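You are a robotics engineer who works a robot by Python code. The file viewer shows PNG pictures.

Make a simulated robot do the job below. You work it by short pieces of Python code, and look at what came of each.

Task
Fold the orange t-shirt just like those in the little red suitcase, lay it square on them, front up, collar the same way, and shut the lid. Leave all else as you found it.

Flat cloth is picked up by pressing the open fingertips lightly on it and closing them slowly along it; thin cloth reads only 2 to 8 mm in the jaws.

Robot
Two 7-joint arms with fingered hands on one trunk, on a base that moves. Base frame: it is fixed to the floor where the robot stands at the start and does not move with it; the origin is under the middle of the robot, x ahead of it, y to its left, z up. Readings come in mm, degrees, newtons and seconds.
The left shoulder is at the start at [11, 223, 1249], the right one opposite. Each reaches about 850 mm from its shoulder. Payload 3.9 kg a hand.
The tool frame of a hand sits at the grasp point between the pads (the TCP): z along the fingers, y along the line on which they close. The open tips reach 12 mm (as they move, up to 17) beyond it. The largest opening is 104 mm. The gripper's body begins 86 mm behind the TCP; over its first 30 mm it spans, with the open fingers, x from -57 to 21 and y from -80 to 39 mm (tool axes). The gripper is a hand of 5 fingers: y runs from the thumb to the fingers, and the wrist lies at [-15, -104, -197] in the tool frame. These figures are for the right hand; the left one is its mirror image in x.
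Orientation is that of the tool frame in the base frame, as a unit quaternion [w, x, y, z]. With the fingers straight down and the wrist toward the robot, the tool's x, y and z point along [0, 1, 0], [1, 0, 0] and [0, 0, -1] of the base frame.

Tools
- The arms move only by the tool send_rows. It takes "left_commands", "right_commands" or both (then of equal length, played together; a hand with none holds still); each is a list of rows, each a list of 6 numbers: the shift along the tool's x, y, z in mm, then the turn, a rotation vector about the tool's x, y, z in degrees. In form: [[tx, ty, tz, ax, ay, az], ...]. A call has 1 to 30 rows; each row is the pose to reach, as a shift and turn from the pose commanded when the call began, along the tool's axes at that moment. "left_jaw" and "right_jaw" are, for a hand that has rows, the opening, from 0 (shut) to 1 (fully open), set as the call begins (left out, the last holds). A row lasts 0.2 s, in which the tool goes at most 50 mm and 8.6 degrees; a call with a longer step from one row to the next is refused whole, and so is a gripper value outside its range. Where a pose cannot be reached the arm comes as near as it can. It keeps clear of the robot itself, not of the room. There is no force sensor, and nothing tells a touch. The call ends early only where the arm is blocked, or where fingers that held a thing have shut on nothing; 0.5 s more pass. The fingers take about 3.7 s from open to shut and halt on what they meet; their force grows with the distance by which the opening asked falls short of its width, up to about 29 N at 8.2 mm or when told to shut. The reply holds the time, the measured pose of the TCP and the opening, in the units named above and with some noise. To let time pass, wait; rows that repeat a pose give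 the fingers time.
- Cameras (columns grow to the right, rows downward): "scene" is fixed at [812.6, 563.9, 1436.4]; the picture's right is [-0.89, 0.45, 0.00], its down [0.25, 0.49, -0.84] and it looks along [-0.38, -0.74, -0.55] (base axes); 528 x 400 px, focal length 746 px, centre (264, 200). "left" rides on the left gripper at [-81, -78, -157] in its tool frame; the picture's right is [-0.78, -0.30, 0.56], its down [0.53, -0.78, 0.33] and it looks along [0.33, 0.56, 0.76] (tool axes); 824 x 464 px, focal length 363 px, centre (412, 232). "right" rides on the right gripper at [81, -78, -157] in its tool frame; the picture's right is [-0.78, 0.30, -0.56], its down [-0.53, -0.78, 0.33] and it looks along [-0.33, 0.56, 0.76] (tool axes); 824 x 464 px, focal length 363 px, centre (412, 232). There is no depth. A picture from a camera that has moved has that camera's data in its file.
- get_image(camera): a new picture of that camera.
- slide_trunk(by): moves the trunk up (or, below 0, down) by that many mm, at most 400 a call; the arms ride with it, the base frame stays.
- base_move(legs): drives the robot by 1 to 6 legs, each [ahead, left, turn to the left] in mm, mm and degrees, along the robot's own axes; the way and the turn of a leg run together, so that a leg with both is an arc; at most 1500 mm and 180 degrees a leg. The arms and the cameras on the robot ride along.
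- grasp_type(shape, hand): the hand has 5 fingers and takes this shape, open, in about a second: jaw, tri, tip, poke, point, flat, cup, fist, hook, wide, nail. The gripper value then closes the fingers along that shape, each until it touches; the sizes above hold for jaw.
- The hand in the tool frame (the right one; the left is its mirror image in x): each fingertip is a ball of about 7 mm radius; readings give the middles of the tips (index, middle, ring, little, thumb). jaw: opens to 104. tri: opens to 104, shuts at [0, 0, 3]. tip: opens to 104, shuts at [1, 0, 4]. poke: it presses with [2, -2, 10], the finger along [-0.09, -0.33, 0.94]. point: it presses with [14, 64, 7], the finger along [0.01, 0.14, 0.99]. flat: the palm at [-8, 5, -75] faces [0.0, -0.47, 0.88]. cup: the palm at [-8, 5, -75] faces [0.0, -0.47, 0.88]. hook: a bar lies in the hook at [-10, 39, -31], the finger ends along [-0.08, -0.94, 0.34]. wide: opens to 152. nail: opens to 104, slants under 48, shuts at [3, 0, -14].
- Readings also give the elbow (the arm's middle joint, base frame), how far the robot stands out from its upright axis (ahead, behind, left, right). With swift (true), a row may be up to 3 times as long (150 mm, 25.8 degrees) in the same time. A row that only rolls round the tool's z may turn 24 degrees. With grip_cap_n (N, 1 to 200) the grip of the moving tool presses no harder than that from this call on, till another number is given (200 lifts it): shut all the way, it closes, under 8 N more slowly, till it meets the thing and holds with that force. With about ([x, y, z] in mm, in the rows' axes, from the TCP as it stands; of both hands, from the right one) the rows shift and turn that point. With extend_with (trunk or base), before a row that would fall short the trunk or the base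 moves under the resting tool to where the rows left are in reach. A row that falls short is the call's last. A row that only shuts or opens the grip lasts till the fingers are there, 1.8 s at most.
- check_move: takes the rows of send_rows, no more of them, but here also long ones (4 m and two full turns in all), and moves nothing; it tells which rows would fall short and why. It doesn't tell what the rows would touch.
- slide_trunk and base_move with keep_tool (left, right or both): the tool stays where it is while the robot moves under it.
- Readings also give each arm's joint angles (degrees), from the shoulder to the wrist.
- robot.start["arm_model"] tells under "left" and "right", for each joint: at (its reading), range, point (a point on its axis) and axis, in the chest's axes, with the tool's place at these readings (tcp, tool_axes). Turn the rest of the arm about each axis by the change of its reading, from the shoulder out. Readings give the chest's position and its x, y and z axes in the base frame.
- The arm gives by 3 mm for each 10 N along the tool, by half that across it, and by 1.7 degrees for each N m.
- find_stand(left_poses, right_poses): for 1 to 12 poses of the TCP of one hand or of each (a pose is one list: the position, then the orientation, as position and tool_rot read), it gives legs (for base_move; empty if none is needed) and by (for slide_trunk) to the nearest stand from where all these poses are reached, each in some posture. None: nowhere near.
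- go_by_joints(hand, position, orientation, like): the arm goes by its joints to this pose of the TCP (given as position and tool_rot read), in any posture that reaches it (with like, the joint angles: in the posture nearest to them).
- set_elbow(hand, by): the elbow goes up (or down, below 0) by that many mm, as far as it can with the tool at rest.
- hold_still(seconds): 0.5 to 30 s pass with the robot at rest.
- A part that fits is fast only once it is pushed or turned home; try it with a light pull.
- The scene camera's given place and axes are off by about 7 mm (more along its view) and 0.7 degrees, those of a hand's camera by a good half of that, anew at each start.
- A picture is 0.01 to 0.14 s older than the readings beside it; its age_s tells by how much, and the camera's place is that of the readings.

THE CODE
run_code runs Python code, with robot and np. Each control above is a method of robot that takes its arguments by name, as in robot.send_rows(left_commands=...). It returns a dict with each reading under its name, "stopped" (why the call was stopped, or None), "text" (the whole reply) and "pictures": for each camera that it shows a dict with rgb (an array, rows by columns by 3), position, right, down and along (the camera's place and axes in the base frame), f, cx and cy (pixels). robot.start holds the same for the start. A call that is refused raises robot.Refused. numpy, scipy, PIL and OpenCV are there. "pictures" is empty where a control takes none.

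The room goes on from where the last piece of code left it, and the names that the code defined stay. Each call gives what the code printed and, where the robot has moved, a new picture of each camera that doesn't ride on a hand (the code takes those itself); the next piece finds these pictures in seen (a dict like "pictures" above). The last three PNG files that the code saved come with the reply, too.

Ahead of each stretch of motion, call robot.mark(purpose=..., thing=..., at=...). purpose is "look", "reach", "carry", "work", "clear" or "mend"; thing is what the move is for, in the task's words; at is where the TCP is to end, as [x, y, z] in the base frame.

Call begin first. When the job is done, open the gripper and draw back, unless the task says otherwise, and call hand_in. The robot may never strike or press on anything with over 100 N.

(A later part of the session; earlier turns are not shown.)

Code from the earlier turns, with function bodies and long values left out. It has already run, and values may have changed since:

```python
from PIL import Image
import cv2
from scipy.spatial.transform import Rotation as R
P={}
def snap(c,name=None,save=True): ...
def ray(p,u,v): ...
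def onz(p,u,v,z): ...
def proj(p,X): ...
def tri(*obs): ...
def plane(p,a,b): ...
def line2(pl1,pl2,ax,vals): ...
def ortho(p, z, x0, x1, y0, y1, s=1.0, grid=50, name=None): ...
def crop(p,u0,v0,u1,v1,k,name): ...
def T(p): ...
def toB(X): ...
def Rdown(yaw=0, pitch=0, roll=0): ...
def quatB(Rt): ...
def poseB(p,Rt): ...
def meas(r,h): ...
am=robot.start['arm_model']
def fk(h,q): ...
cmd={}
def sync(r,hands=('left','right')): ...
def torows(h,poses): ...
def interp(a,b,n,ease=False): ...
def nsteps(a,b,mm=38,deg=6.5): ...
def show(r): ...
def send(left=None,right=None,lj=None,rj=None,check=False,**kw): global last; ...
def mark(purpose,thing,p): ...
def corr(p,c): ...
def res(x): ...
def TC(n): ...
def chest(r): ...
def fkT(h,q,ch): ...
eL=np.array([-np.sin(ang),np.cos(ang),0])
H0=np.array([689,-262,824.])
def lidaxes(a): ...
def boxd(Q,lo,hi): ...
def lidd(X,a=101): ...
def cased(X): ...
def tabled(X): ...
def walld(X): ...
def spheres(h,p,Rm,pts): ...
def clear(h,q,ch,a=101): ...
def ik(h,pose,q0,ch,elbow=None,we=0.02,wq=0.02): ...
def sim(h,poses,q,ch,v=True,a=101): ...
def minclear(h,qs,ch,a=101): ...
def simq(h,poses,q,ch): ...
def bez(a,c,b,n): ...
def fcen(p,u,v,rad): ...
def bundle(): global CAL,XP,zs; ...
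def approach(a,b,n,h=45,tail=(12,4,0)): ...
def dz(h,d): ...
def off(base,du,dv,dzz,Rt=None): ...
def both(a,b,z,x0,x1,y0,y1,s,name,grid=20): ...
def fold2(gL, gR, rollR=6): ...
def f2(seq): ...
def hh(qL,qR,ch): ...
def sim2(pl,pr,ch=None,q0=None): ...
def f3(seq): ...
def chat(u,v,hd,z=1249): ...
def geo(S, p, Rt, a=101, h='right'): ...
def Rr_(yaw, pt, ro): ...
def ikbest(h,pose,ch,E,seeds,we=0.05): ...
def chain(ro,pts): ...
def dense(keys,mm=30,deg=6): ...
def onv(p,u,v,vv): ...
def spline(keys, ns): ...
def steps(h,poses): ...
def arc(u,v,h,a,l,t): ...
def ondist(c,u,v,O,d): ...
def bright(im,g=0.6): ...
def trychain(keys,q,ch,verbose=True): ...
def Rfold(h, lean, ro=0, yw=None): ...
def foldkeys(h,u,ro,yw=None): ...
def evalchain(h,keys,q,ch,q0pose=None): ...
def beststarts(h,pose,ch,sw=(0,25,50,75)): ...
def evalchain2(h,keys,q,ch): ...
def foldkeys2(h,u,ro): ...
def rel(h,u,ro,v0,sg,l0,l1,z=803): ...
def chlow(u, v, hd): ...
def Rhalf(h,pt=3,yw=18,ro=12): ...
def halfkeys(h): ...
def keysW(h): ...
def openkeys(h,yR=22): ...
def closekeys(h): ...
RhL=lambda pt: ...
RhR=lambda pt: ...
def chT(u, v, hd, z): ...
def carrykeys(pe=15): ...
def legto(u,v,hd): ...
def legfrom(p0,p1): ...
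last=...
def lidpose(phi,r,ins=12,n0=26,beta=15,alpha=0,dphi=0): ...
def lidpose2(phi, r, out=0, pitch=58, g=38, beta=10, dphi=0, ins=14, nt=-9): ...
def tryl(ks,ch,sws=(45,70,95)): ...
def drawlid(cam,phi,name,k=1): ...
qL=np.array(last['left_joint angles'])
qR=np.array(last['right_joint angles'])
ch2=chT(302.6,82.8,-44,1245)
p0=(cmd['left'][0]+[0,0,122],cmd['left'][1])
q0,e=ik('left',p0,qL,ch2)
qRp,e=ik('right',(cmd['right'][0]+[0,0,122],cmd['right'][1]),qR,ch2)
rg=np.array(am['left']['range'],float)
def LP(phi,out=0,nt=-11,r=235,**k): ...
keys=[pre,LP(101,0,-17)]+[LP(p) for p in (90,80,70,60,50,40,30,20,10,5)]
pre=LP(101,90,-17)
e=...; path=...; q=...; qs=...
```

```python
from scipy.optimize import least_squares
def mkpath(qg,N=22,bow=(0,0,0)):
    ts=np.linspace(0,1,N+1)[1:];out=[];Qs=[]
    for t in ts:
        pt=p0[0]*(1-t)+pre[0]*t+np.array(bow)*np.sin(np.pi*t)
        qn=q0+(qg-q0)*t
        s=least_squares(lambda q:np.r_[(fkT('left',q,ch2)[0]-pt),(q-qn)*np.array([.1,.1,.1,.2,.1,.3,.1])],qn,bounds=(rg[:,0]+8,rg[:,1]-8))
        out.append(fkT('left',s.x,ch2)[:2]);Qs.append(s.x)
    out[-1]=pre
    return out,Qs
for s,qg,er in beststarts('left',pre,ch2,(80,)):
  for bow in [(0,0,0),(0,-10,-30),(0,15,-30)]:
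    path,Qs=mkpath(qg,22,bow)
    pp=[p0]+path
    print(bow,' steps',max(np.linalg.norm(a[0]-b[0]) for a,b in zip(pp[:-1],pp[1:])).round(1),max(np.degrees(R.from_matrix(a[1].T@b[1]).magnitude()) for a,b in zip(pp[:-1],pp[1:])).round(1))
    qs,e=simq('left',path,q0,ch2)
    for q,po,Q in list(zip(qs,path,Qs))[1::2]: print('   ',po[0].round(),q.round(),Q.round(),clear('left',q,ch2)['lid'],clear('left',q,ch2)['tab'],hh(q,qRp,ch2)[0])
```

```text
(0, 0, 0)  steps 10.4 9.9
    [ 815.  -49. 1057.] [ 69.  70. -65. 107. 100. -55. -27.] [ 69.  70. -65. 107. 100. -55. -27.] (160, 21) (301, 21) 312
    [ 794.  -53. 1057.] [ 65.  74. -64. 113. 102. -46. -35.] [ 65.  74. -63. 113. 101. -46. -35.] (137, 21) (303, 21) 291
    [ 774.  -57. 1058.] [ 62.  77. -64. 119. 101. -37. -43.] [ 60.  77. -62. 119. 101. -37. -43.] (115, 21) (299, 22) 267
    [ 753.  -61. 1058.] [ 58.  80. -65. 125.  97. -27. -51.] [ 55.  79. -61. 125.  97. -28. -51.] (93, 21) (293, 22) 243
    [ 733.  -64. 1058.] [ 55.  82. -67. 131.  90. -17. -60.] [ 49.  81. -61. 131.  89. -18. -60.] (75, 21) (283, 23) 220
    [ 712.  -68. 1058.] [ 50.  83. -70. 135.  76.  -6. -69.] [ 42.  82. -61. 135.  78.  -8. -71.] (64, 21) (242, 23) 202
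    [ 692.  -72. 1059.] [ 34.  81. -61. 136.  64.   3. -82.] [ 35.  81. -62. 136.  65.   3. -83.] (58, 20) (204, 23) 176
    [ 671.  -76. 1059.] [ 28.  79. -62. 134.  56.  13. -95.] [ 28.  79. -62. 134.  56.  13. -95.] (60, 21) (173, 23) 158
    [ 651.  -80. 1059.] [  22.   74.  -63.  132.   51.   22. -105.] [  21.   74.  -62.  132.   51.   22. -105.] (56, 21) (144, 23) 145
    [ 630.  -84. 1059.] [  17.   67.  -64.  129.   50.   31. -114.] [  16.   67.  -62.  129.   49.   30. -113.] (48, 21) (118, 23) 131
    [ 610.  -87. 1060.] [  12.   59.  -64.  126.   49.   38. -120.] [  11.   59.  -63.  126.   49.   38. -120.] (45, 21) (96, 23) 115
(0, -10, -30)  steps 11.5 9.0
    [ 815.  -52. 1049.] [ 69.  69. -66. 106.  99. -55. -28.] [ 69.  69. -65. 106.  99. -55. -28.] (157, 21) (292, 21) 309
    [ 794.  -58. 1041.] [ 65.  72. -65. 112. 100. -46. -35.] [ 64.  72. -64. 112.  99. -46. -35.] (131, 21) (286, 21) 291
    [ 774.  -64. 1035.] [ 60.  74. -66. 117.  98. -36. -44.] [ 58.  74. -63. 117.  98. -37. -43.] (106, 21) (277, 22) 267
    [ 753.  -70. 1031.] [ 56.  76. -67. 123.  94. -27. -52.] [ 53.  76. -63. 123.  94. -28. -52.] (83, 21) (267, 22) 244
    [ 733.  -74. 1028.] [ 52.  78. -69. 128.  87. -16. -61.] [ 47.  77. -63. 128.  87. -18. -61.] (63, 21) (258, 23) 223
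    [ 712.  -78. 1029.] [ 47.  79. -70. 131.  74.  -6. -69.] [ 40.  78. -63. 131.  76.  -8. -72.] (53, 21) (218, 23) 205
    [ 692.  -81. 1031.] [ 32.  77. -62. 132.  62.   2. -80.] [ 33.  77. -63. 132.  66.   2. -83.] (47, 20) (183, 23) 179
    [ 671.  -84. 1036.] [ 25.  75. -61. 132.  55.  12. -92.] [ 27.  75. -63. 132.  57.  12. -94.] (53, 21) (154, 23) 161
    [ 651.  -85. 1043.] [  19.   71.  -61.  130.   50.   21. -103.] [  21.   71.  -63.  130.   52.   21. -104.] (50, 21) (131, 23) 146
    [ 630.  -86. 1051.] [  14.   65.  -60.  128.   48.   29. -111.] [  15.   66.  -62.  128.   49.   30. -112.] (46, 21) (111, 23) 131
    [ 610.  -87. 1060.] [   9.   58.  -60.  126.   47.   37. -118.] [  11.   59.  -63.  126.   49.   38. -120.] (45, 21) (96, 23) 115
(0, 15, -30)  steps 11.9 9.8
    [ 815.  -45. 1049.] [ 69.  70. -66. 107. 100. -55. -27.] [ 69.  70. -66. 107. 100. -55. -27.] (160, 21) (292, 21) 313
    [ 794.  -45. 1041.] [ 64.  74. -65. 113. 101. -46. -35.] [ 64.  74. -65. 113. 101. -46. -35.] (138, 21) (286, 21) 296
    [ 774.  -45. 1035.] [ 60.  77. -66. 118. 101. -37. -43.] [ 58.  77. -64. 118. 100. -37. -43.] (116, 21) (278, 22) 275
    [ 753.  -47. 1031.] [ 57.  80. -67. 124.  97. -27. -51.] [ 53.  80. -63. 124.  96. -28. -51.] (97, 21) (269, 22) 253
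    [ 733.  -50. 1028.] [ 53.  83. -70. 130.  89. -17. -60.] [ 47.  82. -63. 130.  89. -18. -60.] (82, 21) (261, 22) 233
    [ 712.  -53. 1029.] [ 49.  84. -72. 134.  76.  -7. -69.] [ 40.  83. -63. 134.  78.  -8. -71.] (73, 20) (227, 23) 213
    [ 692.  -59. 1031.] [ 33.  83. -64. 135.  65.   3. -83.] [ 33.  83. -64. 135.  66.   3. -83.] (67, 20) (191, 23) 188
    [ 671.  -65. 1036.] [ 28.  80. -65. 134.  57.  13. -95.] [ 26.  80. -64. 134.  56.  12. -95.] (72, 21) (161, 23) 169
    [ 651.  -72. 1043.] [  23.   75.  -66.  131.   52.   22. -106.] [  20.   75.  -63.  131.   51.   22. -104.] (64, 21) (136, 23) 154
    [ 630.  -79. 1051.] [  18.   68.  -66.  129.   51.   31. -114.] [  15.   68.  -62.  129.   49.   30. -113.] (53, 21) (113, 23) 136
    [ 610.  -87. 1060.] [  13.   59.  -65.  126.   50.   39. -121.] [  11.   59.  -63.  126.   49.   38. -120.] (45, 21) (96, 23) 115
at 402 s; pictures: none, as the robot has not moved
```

```python
pts=np.array([[700,480,1100],[700,480,900],[700,480,781],[700,600,0],[700,500,0.]])
good=[]
for n in P:
    if n[0] not in 'LRS': continue
    try: c=TC(n)
    except Exception as e: continue
    dz=(pts-np.array(c['position']))@np.array(c['along']);uv=proj(c,pts);H,W=c['rgb'].shape[:2]
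    ok=(dz>50)&(uv[:,0]>0)&(uv[:,0]<W)&(uv[:,1]>0)&(uv[:,1]<H)
    if ok.any(): good.append((n,ok.astype(int).tolist()));
print(good)
```

```text
[('L1', [1, 1, 1, 1, 1]), ('R1', [0, 0, 0, 1, 1]), ('L2', [1, 1, 1, 1, 1]), ('R2', [0, 0, 0, 0, 1]), ('L4', [0, 1, 1, 1, 1]), ('L5', [0, 0, 0, 1, 1]), ('L6', [0, 0, 0, 1, 1]), ('L7', [0, 0, 0, 1, 1]), ('L9', [0, 1, 1, 0, 0]), ('L10', [0, 1, 1, 0, 0]), ('L11', [0, 0, 0, 0, 1]), ('L12', [0, 0, 0, 0, 1]), ('L13', [0, 0, 0, 1, 1]), ('L14', [1, 1, 1, 0, 0]), ('L15', [0, 1, 1, 1, 1]), ('L16', [0, 0, 0, 1, 1]), ('L17', [0, 0, 0, 0, 1]), ('R17', [0, 0, 0, 1, 1]), ('R18', [0, 0, 0, 1, 1]), ('R19', [0, 0, 0, 1, 1]), ('L20', [0, 0, 0, 0, 1]), ('R20', [0, 1, 1, 1, 1]), ('R21', [0, 0, 1, 1, 1]), ('R22', [0, 0, 1, 1, 1]), ('R23', [0, 0, 1, 1, 1]), ('R24', [0, 0, 0, 1, 1]), ('R25', [0, 0, 0, 1, 1]), ('R26', [0, 0, 0, 1, 1]), ('R27', [0, 0, 0, 1, 1]), ('L28', [1, 1, 1, 1, 1]), ('R28', [0, 0, 0, 1, 1]), ('L30', [0, 0, 0, 1, 1]), ('R36', [0, 0, 0, 1, 1]), ('R37', [0, 0, 0, 1, 1]), ('R50', [0, 0, 0, 1, 1]), ('R51', [0, 0, 0, 1, 1]), ('R52', [0, 0, 0, 0, 1]), ('R59', [0, 0, 0, 0, 1]), ('R60', [0, 0, 0, 0, 1]), ('R61', [0, 0, 0, 0, 1]), ('R62', [0, 1, 1, 1, 1]), ('R63', [0, 1, 1, 1, 1]), ('R64', [0, 1, 1, 1, 1]), ('R65', [0, 1, 1, 1, 1]), ('R66', [0, 1, 1, 1, 1]), ('R67', [0, 1, 1, 1, 1]), ('R68', [0, 1, 1, 1, 1]), ('R69', [0, 1, 1, 1, 1]), ('R70', [0, 0, 1, 1, 1]), ('R71', [0, 1, 1, 1, 1]), ('R72', [0, 1, 1, 1, 1]), ('R73', [0, 1, 1, 1, 1]), ('R74', [0, 1, 1, 1, 1]), ('L75', [0, 0, 0, 1, 1]), ('R75', [1, 1, 1, 0, 0]), ('L76', [0, 0, 0, 1, 1]), ('R76', [0, 1, 1, 1, 1]), ('R77', [0, 0, 0, 1, 1]), ('R78', [0, 0, 0, 1, 1]), ('R79', [0, 0, 0, 1, 1]), ('R80', [0, 0, 0, 1, 1]), ('R81', [0, 0, 0, 1, 1]), ('R82', [0, 0, 1, 1, 1]), ('R83', [0, 0, 0, 1, 1]),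 ('R84', [0, 0, 0, 1, 1]), ('R85', [0, 0, 1, 1, 1]), ('R86', [0, 0, 0, 1, 1]), ('L87', [0, 1, 1, 0, 1]), ('R87', [0, 0, 0, 1, 1]), ('L88', [0, 0, 1, 0, 1]), ('R88', [0, 0, 0, 1, 1]), ('L89', [0, 0, 0, 0, 1]), ('R89', [0, 0, 0, 1, 1]), ('L91', [0, 0, 0, 0, 1]), ('R91', [0, 0, 0, 1, 1]), ('L92', [0, 0, 0, 0, 1]), ('R92', [0, 0, 0, 0, 1]), ('R95', [0, 0, 0, 1, 1]), ('R96', [0, 0, 0, 1, 1]), ('R97', [0, 0, 0, 1, 1]), ('R98', [0, 0, 0, 0, 1]), ('R99', [0, 0, 0, 0, 1]), ('R100', [0, 0, 0, 0, 1]), ('R102', [0, 0, 0, 1, 1]), ('R104', [0, 0, 0, 1, 1]), ('R105', [0, 0, 0, 1, 1]), ('L108', [0, 0, 0, 1, 1]), ('L109', [0, 0, 0, 0, 1])]
at 402 s; pictures: none, as the robot has not moved
```

```python
ims=[]
for n in ('L1','L2','L14','R75'):
    c=TC(n);im=c['rgb'].copy()
    for u,v in proj(c,pts[:3]): cv2.circle(im,(int(u),int(v)),5,(0,255,0),2)
    ims.append(im)
Image.fromarray(np.vstack([np.hstack(ims[:2]),np.hstack(ims[2:])])).save('a.png')
```

```text
at 402 s; pictures: a.png
```

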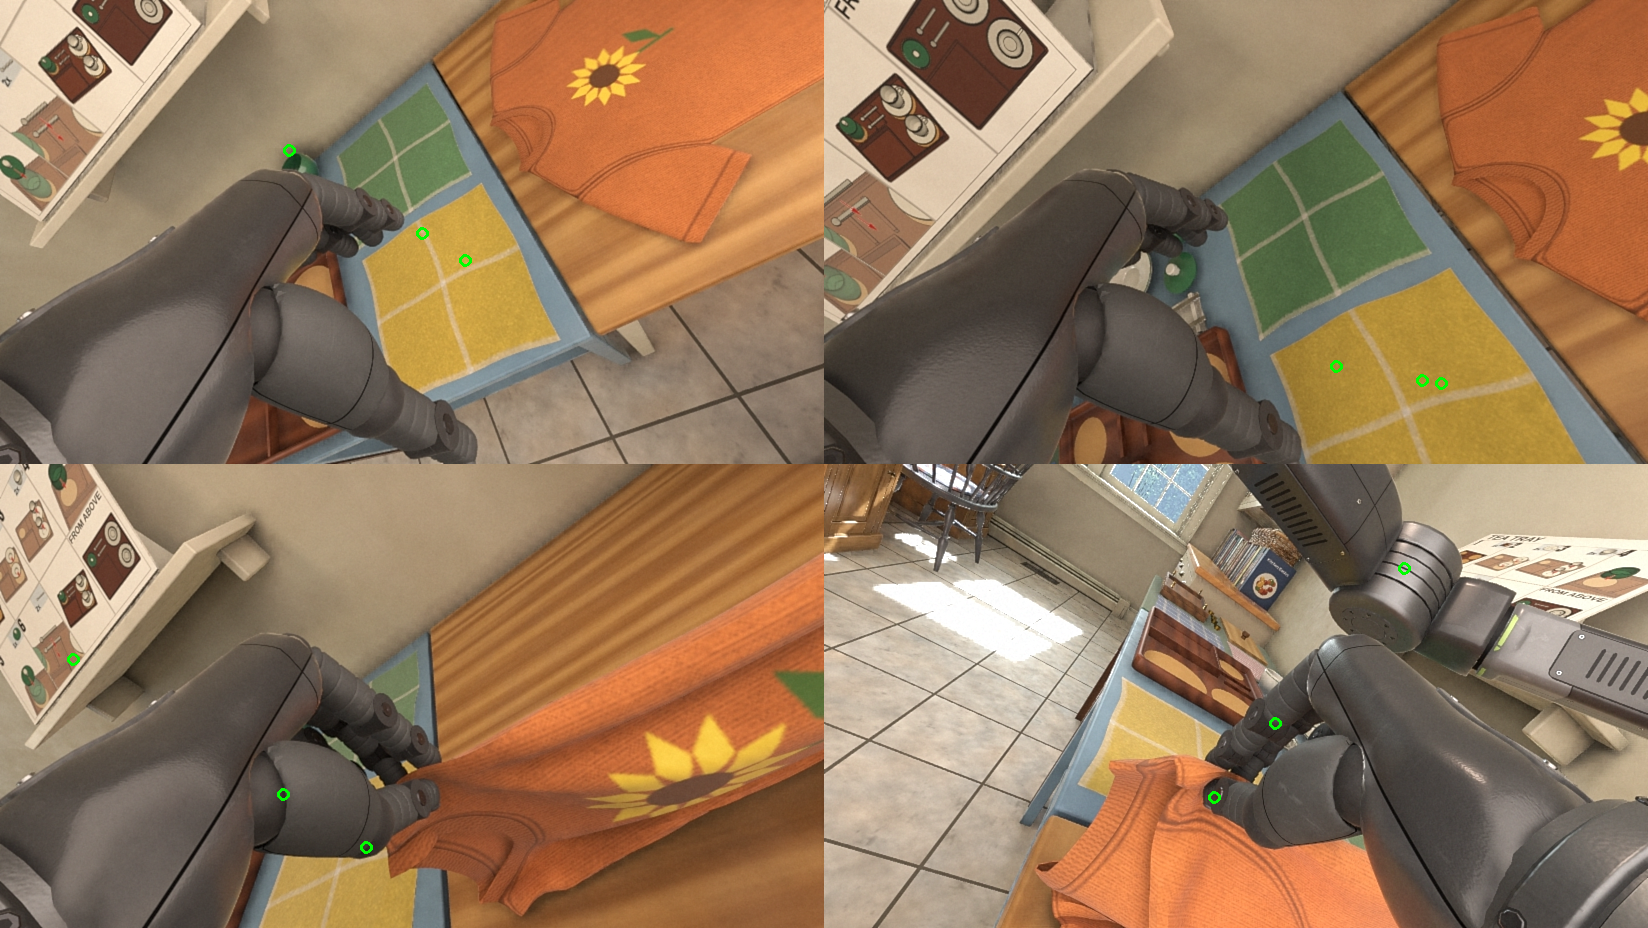

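```python
try:
    print(tri([(TC('L2'),(348,38)),(TC('L14'),(207,91))]))
    print(tri([(TC('L1'),(38,247)),(TC('L14'),(30,283))]))
except Exception as e: print(e)
```

```text
not enough values to unpack (expected 3, got 2)
at 402 s; pictures: none, as the robot has not moved
```

```python
print(tri((TC('L2'),348,38),(TC('L14'),207,91)))
print(tri((TC('L1'),38,247),(TC('L14'),30,283)))
path,Qs=mkpath(beststarts('left',pre,ch2,(80,))[0][1],28,(0,-5,-25))
pp=[p0]+path
print(' steps',max(np.linalg.norm(a[0]-b[0]) for a,b in zip(pp[:-1],pp[1:])).round(1),max(np.degrees(R.from_matrix(a[1].T@b[1]).magnitude()) for a,b in zip(pp[:-1],pp[1:])).round(1))
qs,e=simq('left',path,q0,ch2);print(qs[-1].round(),minclear('left',qs,ch2))
E=np.array([fkT('left',q,ch2)[2][3] for q in [q0]+qs]);print(E.min(0),E.max(0))
```

```text
(array([ 952.6,  481.4, 1115.9]), [array([ 0.3, -2.6]), array([-0.2,  1.4])])
(array([ 942.4, 1010.7, 1128.7]), [array([-0. , -0.9]), array([-0.3,  0.7])])
 steps 8.7 7.3
[   9.   58.  -60.  126.   47.   37. -118.] {'lid': (45, 21), 'case': (174, 23), 'tab': (96, 23), 'wall': (220, 13)}
[ 678.7  345.  1060.2] [ 772.8  428.5 1209.9]
at 402 s; pictures: none, as the robot has not moved
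```

```python
mark('reach','the lid of the red suitcase',pre[0])
r=robot.slide_trunk(by=120);last=r;sync(r);show(r);print(r['stopped'])
CH=chest(r);ch2=CH
p0=cmd['left'];q0=np.array(r['left_joint angles']);qRp=np.array(r['right_joint angles'])
path,Qs=mkpath(beststarts('left',pre,ch2,(80,))[0][1],27,(0,-5,-25))
print(steps('left',path))
qs,e=simq('left',path,q0,ch2);mc=minclear('left',qs,ch2);print(e,qs[-1].round(),mc)
t=send(left=path,check=True)
if mc['lid'][0]>30 and e<1 and qs[-1][5]>20 and steps('left',path)[1]<8.5 and 'short' not in t.replace('no row would fall short','').replace('None would fall short',''):
    r=send(left=path,lj=0.85)
    snap('left','L110',save=False);snap('scene','S110',save=False)
    drawlid(TC('L110'),101,'a',1.5);drawlid(TC('S110'),101,'b',2)
else: print('not sent')
```

```text
t 404.5 stopped None base [302.6  82.8] -44.0 chest [ 283.7  101.5 1244. ]
  left [ 835.3  -48.3 1053.3] open 29.2 err [0. 0. 0.] 0.0 elbow [ 768.1  326.4 1155. ] q [ 54.8  60.  -40.9 101.3  87.9 -74.7 -19. ]
  right [ 461.2 -270.5  969.2] open 27.2 err [0. 0. 0.] 0.0 elbow [ 154.9 -282.2  981. ] q [  24.4   27.1  -29.3  134.6   26.1 -109.1   35. ]
None
(np.float64(9.0), np.float64(7.6))
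0.043017719454198966 [  10.   59.  -62.  126.   48.   38. -119.] {'lid': (45, 21), 'case': (174, 23), 'tab': (96, 23), 'wall': (221, 13)}
every row is in reach
t 411.0 stopped None base [302.6  82.8] -44.0 chest [ 282.3  102.  1244.8]
  left [ 608.6  -87.5 1059.7] open 89.0 err [-1.  -0.   0.2] 0.3 elbow [ 683.6  399.7 1064. ] q [   9.7   58.6  -61.8  126.7   49.2   37.6 -120.3]
  right [ 460.3 -270.3  970.2] open 27.2 err [-0.9  0.3  1. ] 0.3 elbow [ 154.9 -282.2  982. ] q [  24.3   27.1  -29.4  134.6   26.1 -109.1   35. ]
at 411 s; pictures: scene, a.png, b.png
```

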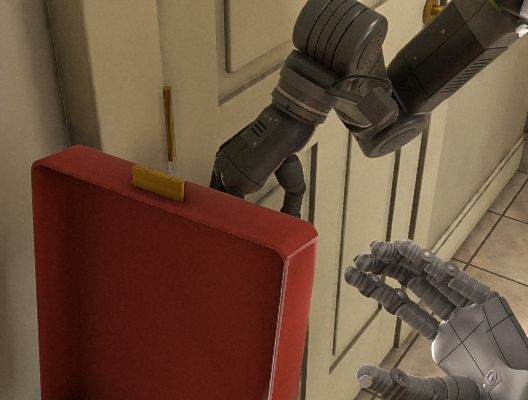

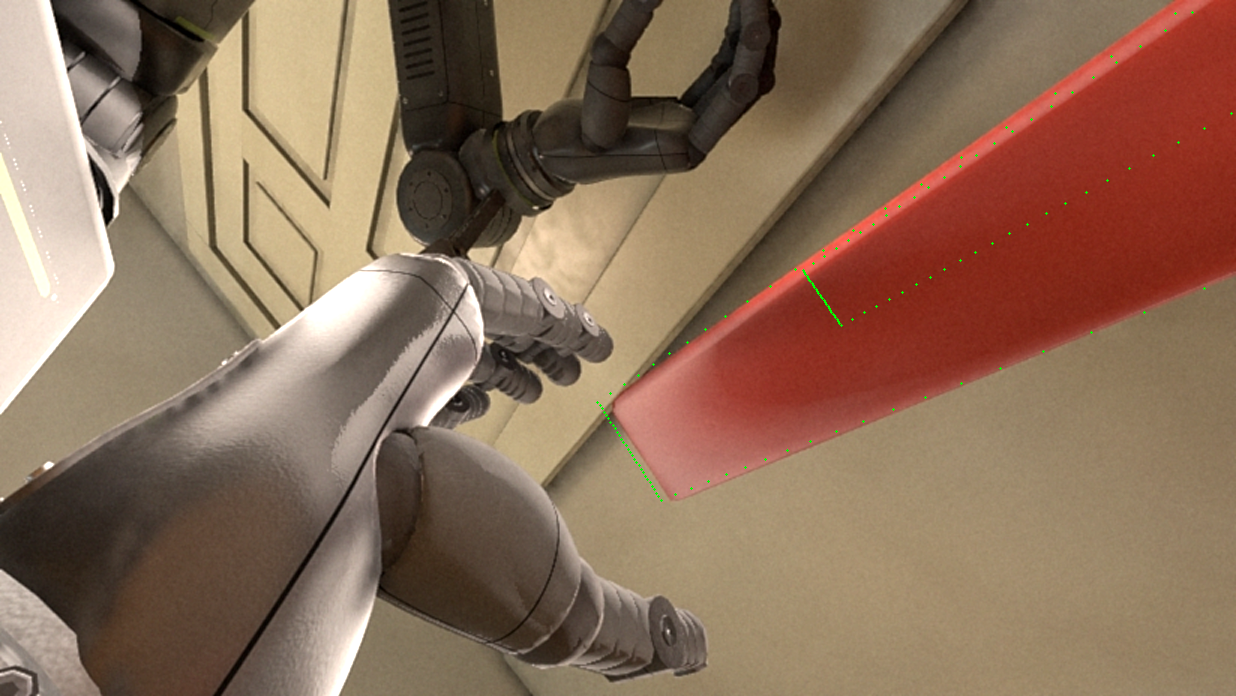

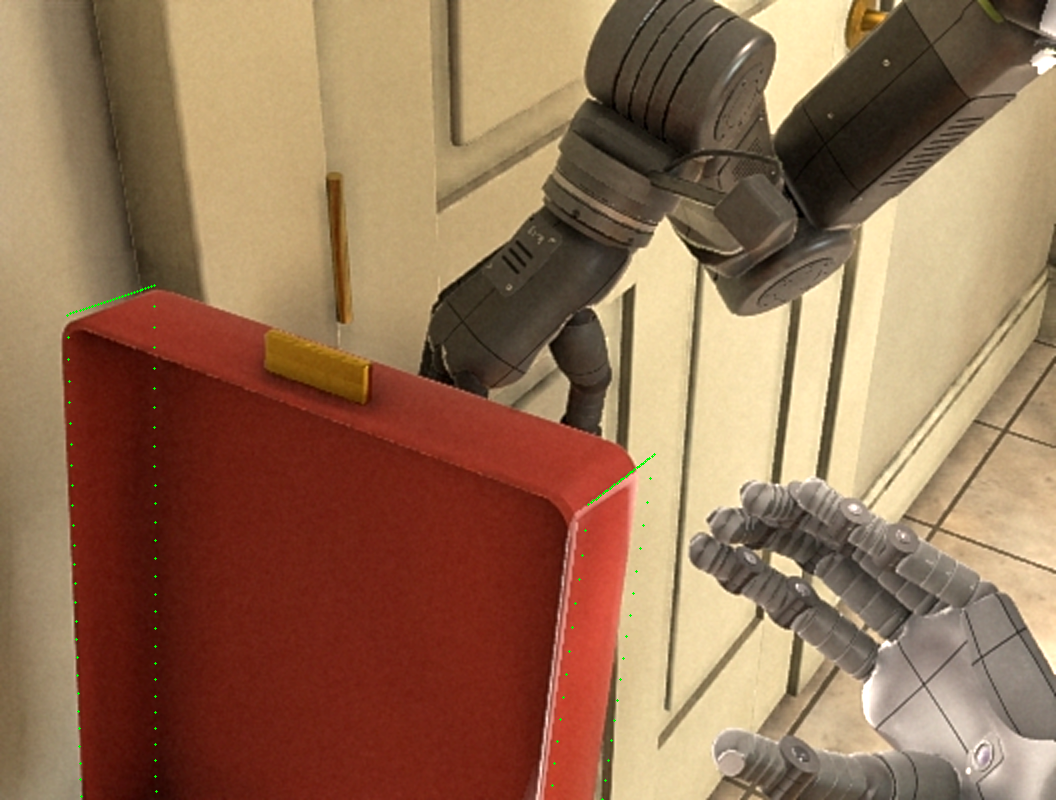

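```python
def edgepts(name,a,b,n=12,w=8):
    im=cv2.GaussianBlur(P[name]['rgb'].astype(float),(0,0),0.8);a=np.array(a,float);b=np.array(b,float)
    t=(b-a)/np.linalg.norm(b-a);nn=np.array([-t[1],t[0]]);o=[]
    from scipy.ndimage import map_coordinates
    for s in np.linspace(0,1,n):
        c=a+(b-a)*s;ss=np.arange(-w,w+.01,.25);X=c+ss[:,None]*nn
        v=np.stack([map_coordinates(im[...,k],[X[:,1],X[:,0]],order=1) for k in range(3)],-1)
        g=np.linalg.norm(np.gradient(v,axis=0),axis=1);o.append(X[g.argmax()])
    return np.array(o)
obs=[('L110',0,edgepts('L110',(480,322),(815,185),w=5)),('L110',1,edgepts('L110',(425,258),(765,10),w=5)),
     ('S110',0,np.array([(574,530),(558,660),(541,795)])/2),('S110',1,np.array([(635,495),(619,645),(603,795)])/2),
     ('L_pre',0,np.array([(888,5),(890,80),(891,155)])/1.5),('L_pre',1,np.array([(1005,5),(999,50),(994,85)])/1.5)]
def res(x):
    e,n0,n1,phi=x;d,n=lidaxes(phi);o=[]
    for nm,k,uv in obs:
        c=TC(nm);A=H0+eL*e+n*(n0 if k==0 else n1);C=np.array(c['position']);N=np.cross(d,A-C);N/=np.linalg.norm(N)
        dist=np.linalg.norm(A+d*200-C)
        o.append(np.array([ray(c,u,v)@N/np.linalg.norm(ray(c,u,v))*dist for u,v in uv])/np.sqrt(len(uv)))
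    return o
s=least_squares(lambda x:np.concatenate(res(x)),[123,0,52,101]);print(s.x,[ (r_*np.sqrt(len(r_))).round(1)[[0,-1]] for r_ in res(s.x)])
tips=np.array(last['left_fingertips']);print(tips)
def inlid(pose,phi):
    d,n=lidaxes(phi);X=pose[0]+tips@pose[1].T-H0;return np.stack([X@d,X@eL,X@n],-1)
print(inlid(LP(101,0,-17),s.x[3]).round(1))
print(inlid(LP(50,0,-11),50).round(1))
crop(P['L110'],360,240,500,470,5,'a');crop(P['S110'],320,220,528,400,5,'b')
```

```text
[122.4  -3.4  51.3 101.5] [array([ 2.3, -2.5]), array([ 2.1, -2.5]), array([-0.4, -1.2]), array([ 1.6, -3.6]), array([1.4, 0.6]), array([2.4, 1.4])]
[[ -6.1  50.8   3.9]
 [ 11.1  50.7   3.8]
 [ 28.   51.4   0.8]
 [ 41.3  48.3 -15.2]
 [ -0.4 -51.4   3.1]]
[[253.2  56.8  66.6]
 [268.7  64.2  66.4]
 [283.1  73.3  68.5]
 [288.8  92.8  74.3]
 [234.4 108.9 -19.5]]
[[252.6  56.8  74.9]
 [268.1  64.2  74.8]
 [282.5  73.3  77. ]
 [288.1  92.8  82.9]
 [234.6 108.9 -11.4]]
at 411 s; pictures: a.png, b.png
```

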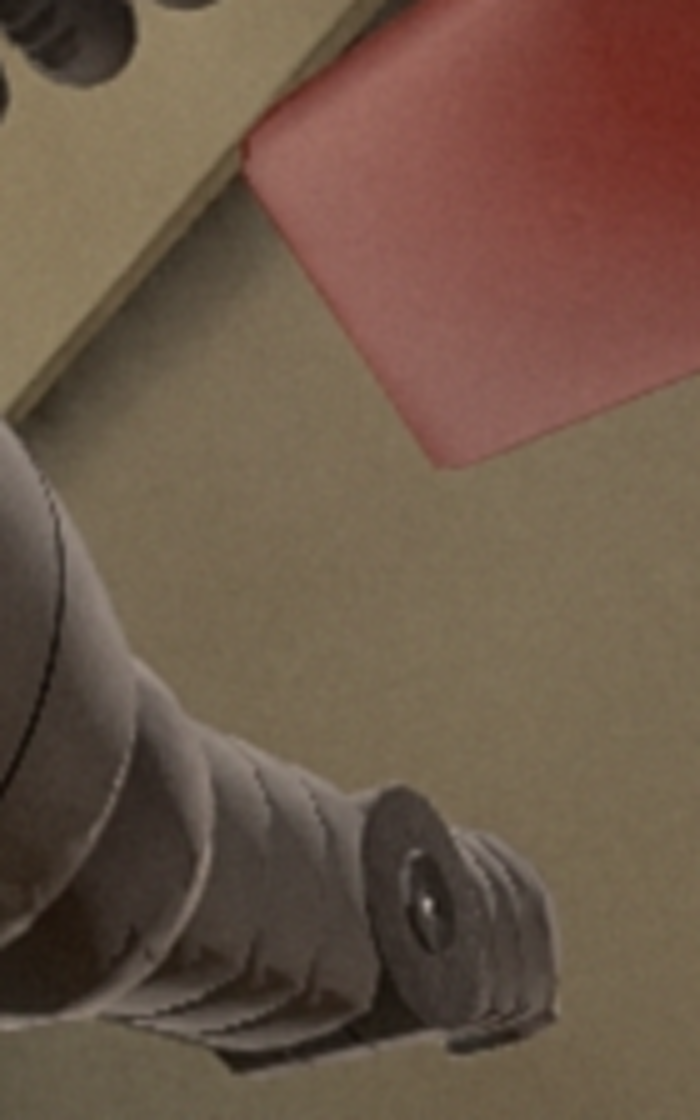

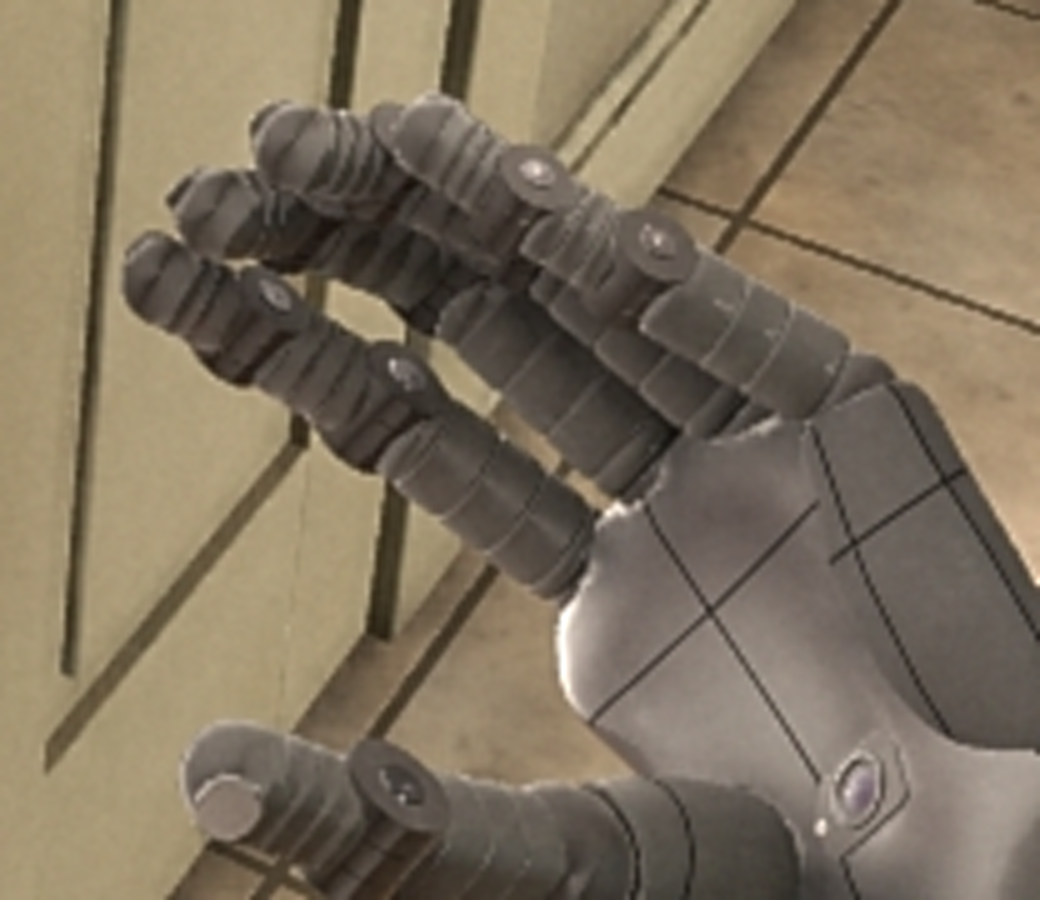

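```python
ins=LP(101,0,-20)
mark('reach','the lid of the red suitcase',ins[0])
a=cmd['left'];fr=[.13,.32,.53,.72,.86,.95,1]
a2=LP(101,90,-20)
path=[(a[0]+(a2[0]-a[0])*min(1,f*3)+(ins[0]-a2[0])*f,ins[1]) for f in fr]
print(steps('left',path))
r=send(left=path)
snap('left','L111',save=False);snap('scene','S111',save=False)
drawlid(TC('L111'),101,'a',1.5);drawlid(TC('S111'),101,'b',2)
```

```text
(np.float64(18.9), np.float64(0.0))
t 413.0 stopped None base [302.6  82.9] -44.0 chest [ 282.5  101.9 1243.4]
  left [ 615.  -177.3 1060.6] open 89.2 err [-0.3 -0.   0.5] 0.4 elbow [ 680.   322.8 1011. ] q [  19.2   43.5  -61.2  117.5   52.6   27.3 -121.4]
  right [ 460.4 -270.3  970.2] open 27.2 err [-0.8  0.2  1. ] 0.3 elbow [ 155.8 -282.7  981. ] q [  24.6   27.   -29.3  134.7   26.2 -109.4   35. ]
at 413 s; pictures: scene, a.png, b.png
```

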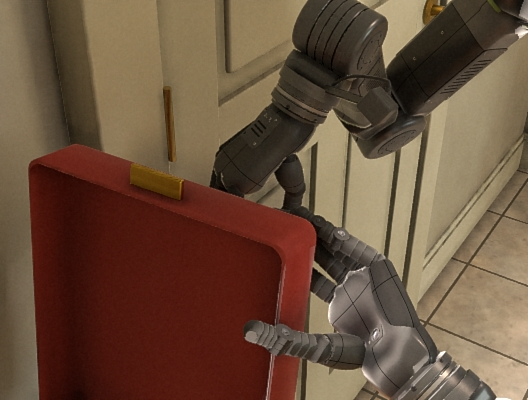

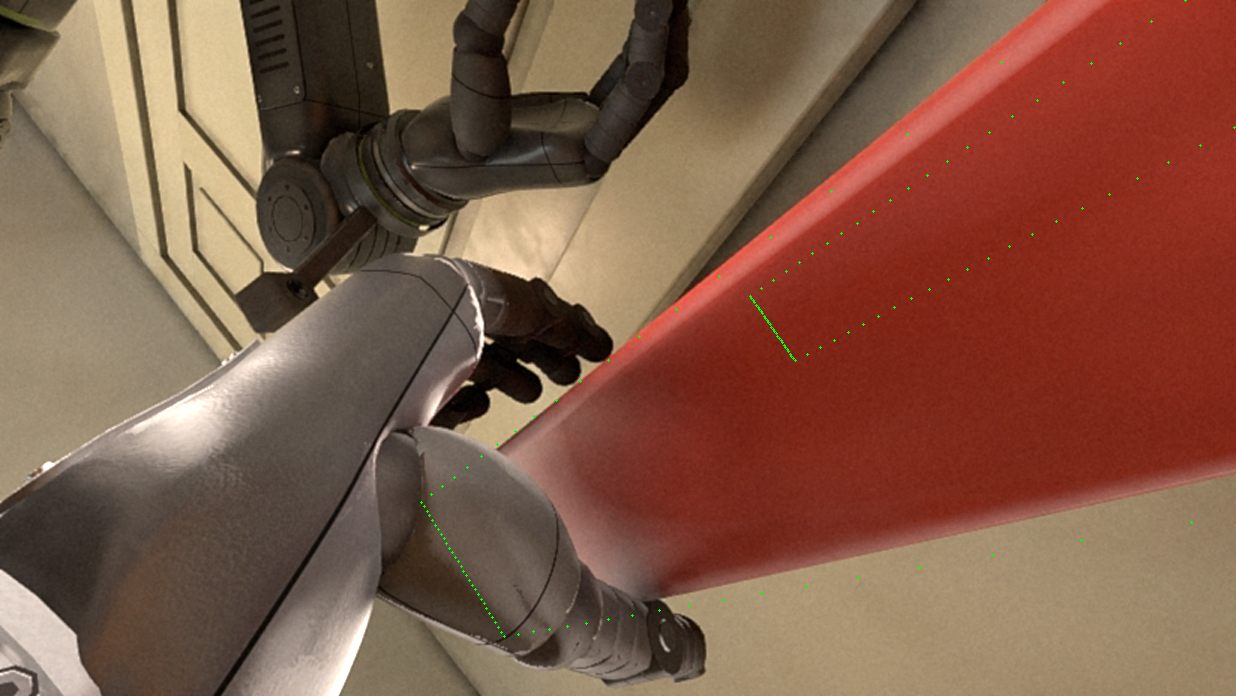

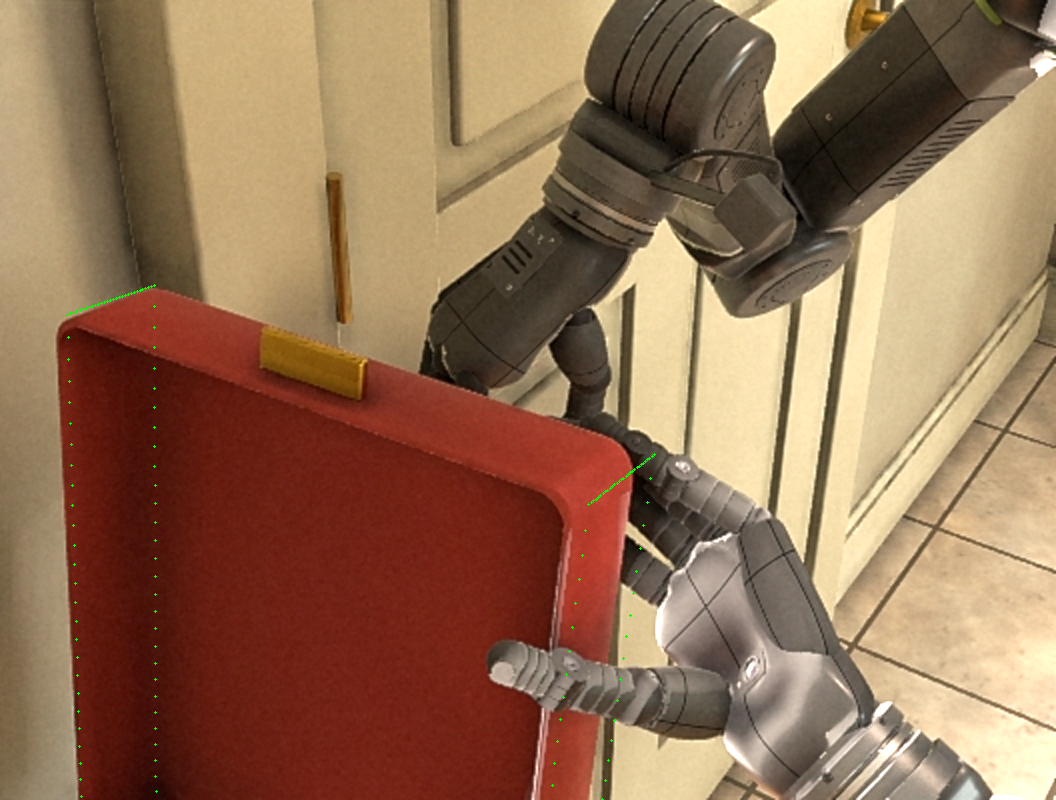

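```python
snap('right','R111',save=False)
def lkshift(a,b,pts,w=10):
    A=cv2.cvtColor(P[a]['rgb'],cv2.COLOR_RGB2GRAY);B=cv2.cvtColor(P[b]['rgb'],cv2.COLOR_RGB2GRAY)
    p=np.array(pts,np.float32).reshape(-1,1,2);q,st,er=cv2.calcOpticalFlowPyrLK(A,B,p,None,winSize=(2*w+1,2*w+1),maxLevel=1)
    return (q-p).reshape(-1,2)
pp_=[(133,167),(185,183),(36,164),(286,256),(170,160),(432,12)]
print(lkshift('S110','S111',pp_,7))
c=TC('S111');d,n=lidaxes(101.5)
for nm,X in (('tabR',H0+d*320-eL*25+n*5),('cornerR',H0+d*295-eL*118),('cornerL',H0+d*290+eL*118)):
    print(nm,proj(c,X).round(),'per mm: e',(proj(c,X+eL)-proj(c,X)).round(2),'n',(proj(c,X+n)-proj(c,X)).round(2),'d',(proj(c,X+d)-proj(c,X)).round(2))
drawlid(TC('R111'),101,'c',1.5)
A=P['S110']['rgb'][130:400,20:340];B=P['S111']['rgb'][130:400,20:340]
Image.fromarray(cv2.resize(np.clip(np.stack([A[...,0],B[...,0],B[...,0]],-1)*1.6,0,255).astype(np.uint8),None,fx=3.5,fy=3.5,interpolation=cv2.INTER_CUBIC)).save('a.png')
crop(P['S111'],230,290,350,390,8,'b')
```

```text
[[-2.3 -1. ]
 [-2.3 -1.2]
 [-2.7 -0.8]
 [-0.6  4.9]
 [-0.   0. ]
 [ 0.  -0. ]]
tabR [134. 162.] per mm: e [1.  0.3] n [ 0.8 -0.3] d [ 0.  -1.2]
cornerR [ 44. 162.] per mm: e [0.9 0.3] n [ 0.9 -0.3] d [-0.  -1.1]
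cornerL [284. 256.] per mm: e [1.2 0.5] n [ 0.7 -0.5] d [ 0.2 -1.2]
at 413 s; pictures: c.png, a.png, b.png
```

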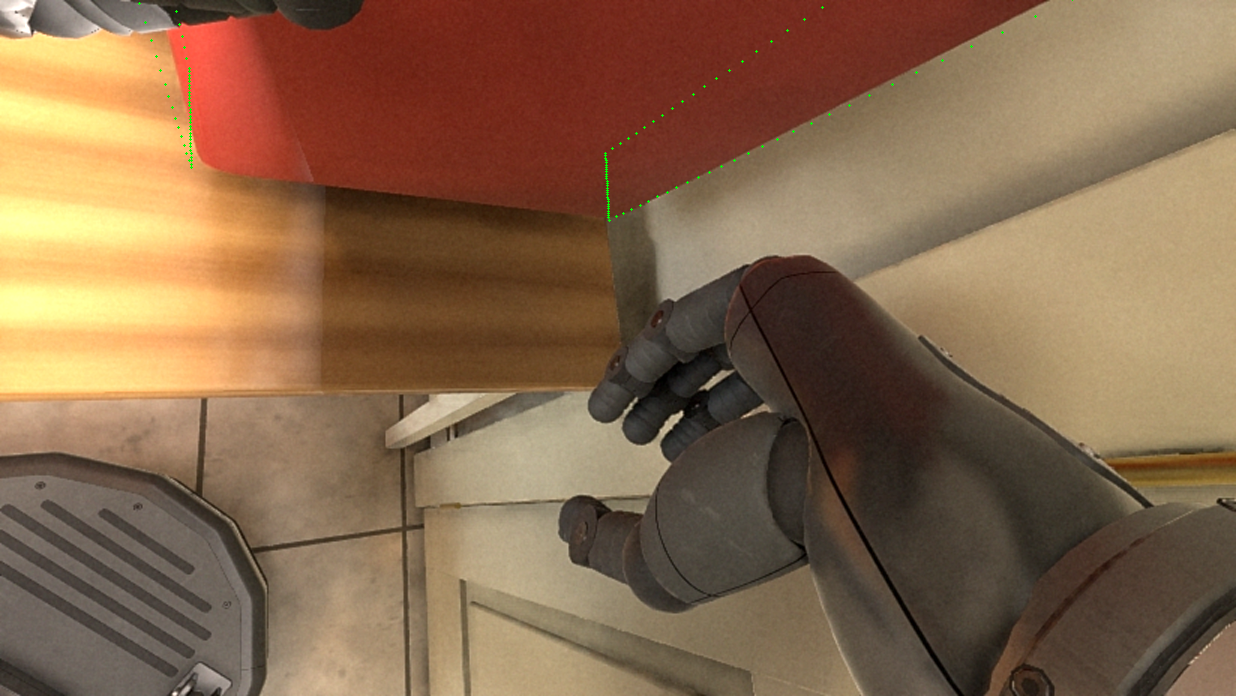

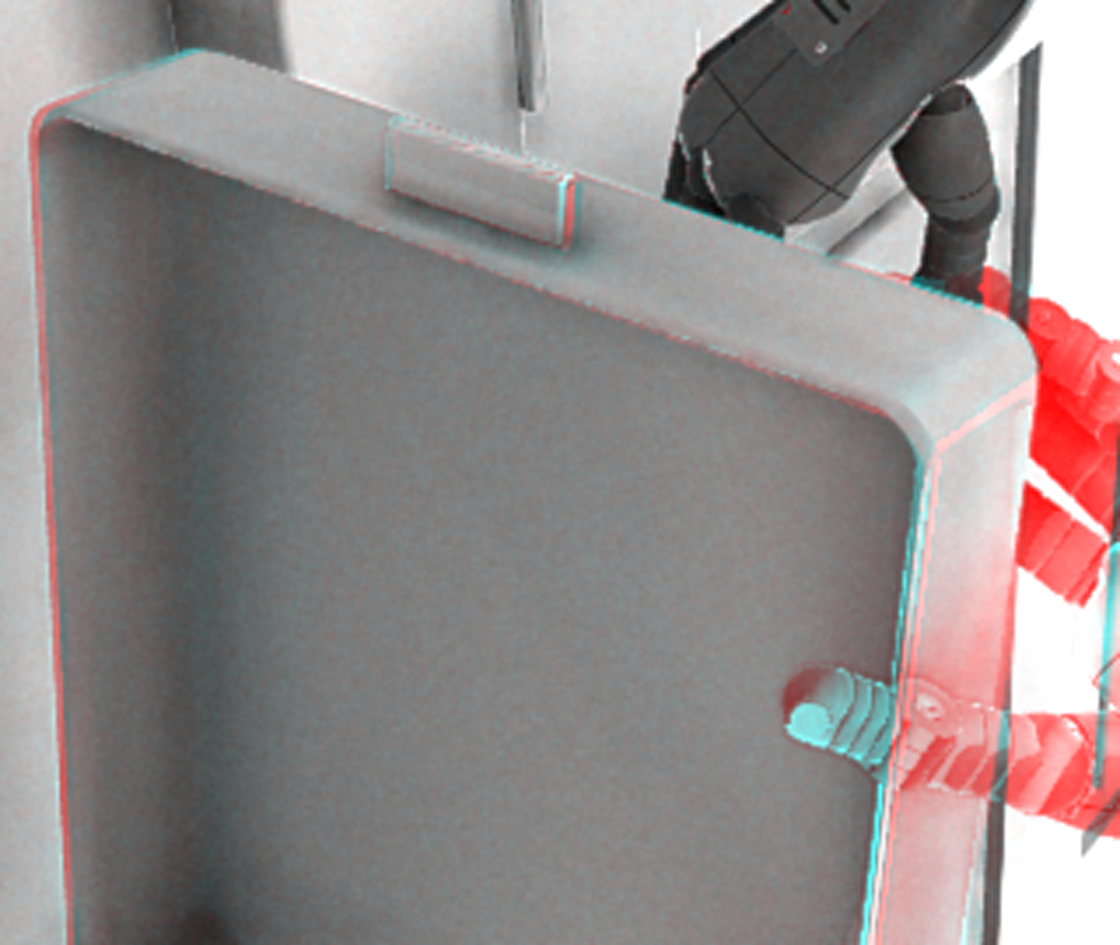

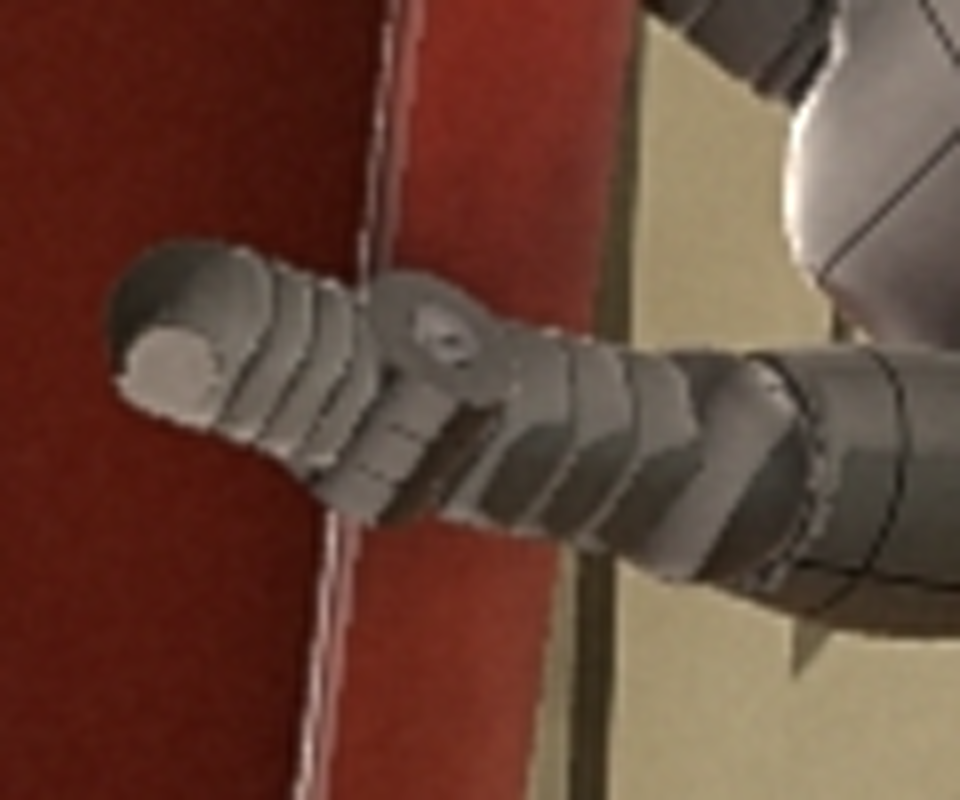

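```python
N=24;ts=np.linspace(0,1,N+1)[1:]
sm=0.6*(1-np.cos(np.pi*ts))/2+0.4*ts
path=[LP(101-(101-14)*s_,0,-20,ins=18+3*min(1,max(0,(s_-0.06)*6))) for s_ in sm]
print(steps('left',path))
CH=chest(last);qL=np.array(last['left_joint angles']);qs,e=simq('left',path,qL,CH);Q=np.array(qs);print(e,np.minimum(Q-rg[:,0],rg[:,1]-Q).min(0).round(),qs[-1].round(),minclear('left',qs,CH)['tab'],minclear('left',qs,CH)['wall'])
t=send(left=path,check=True)
if 'every row is in reach' in t:
    mark('work','the lid of the red suitcase',path[-1][0])
    r=send(left=path)
    snap('left','L112',save=False);snap('scene','S112',save=False);snap('right','R112',save=False)
    drawlid(TC('L112'),14,'a',1.5);drawlid(TC('R112'),14,'b',1.5)
```

```text
(np.float64(20.9), np.float64(4.9))
0.0024513022365322775 [86. 67. 79. 27. 94. 76. 53.] [ 38.  44. -68.  70.  69.  39. -21.] (71, 13) (175, 20)
every row is in reach
t 418.3 stopped None base [302.6  82.8] -44.0 chest [ 283.6  101.6 1244.3]
  left [ 918.6 -171.   907.1] open 90.1 err [ 0.1  0.3 -0.4] 0.2 elbow [ 726.3  279.2 1049. ] q [ 36.6  43.9 -66.5  71.   68.2  38.1 -21.1]
  right [ 461.2 -270.6  969.5] open 27.2 err [-0.1 -0.1  0.3] 0.0 elbow [ 154.9 -282.2  981. ] q [  24.3   27.1  -29.3  134.6   26.1 -109.1   35. ]
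at 418 s; pictures: scene, a.png, b.png
```

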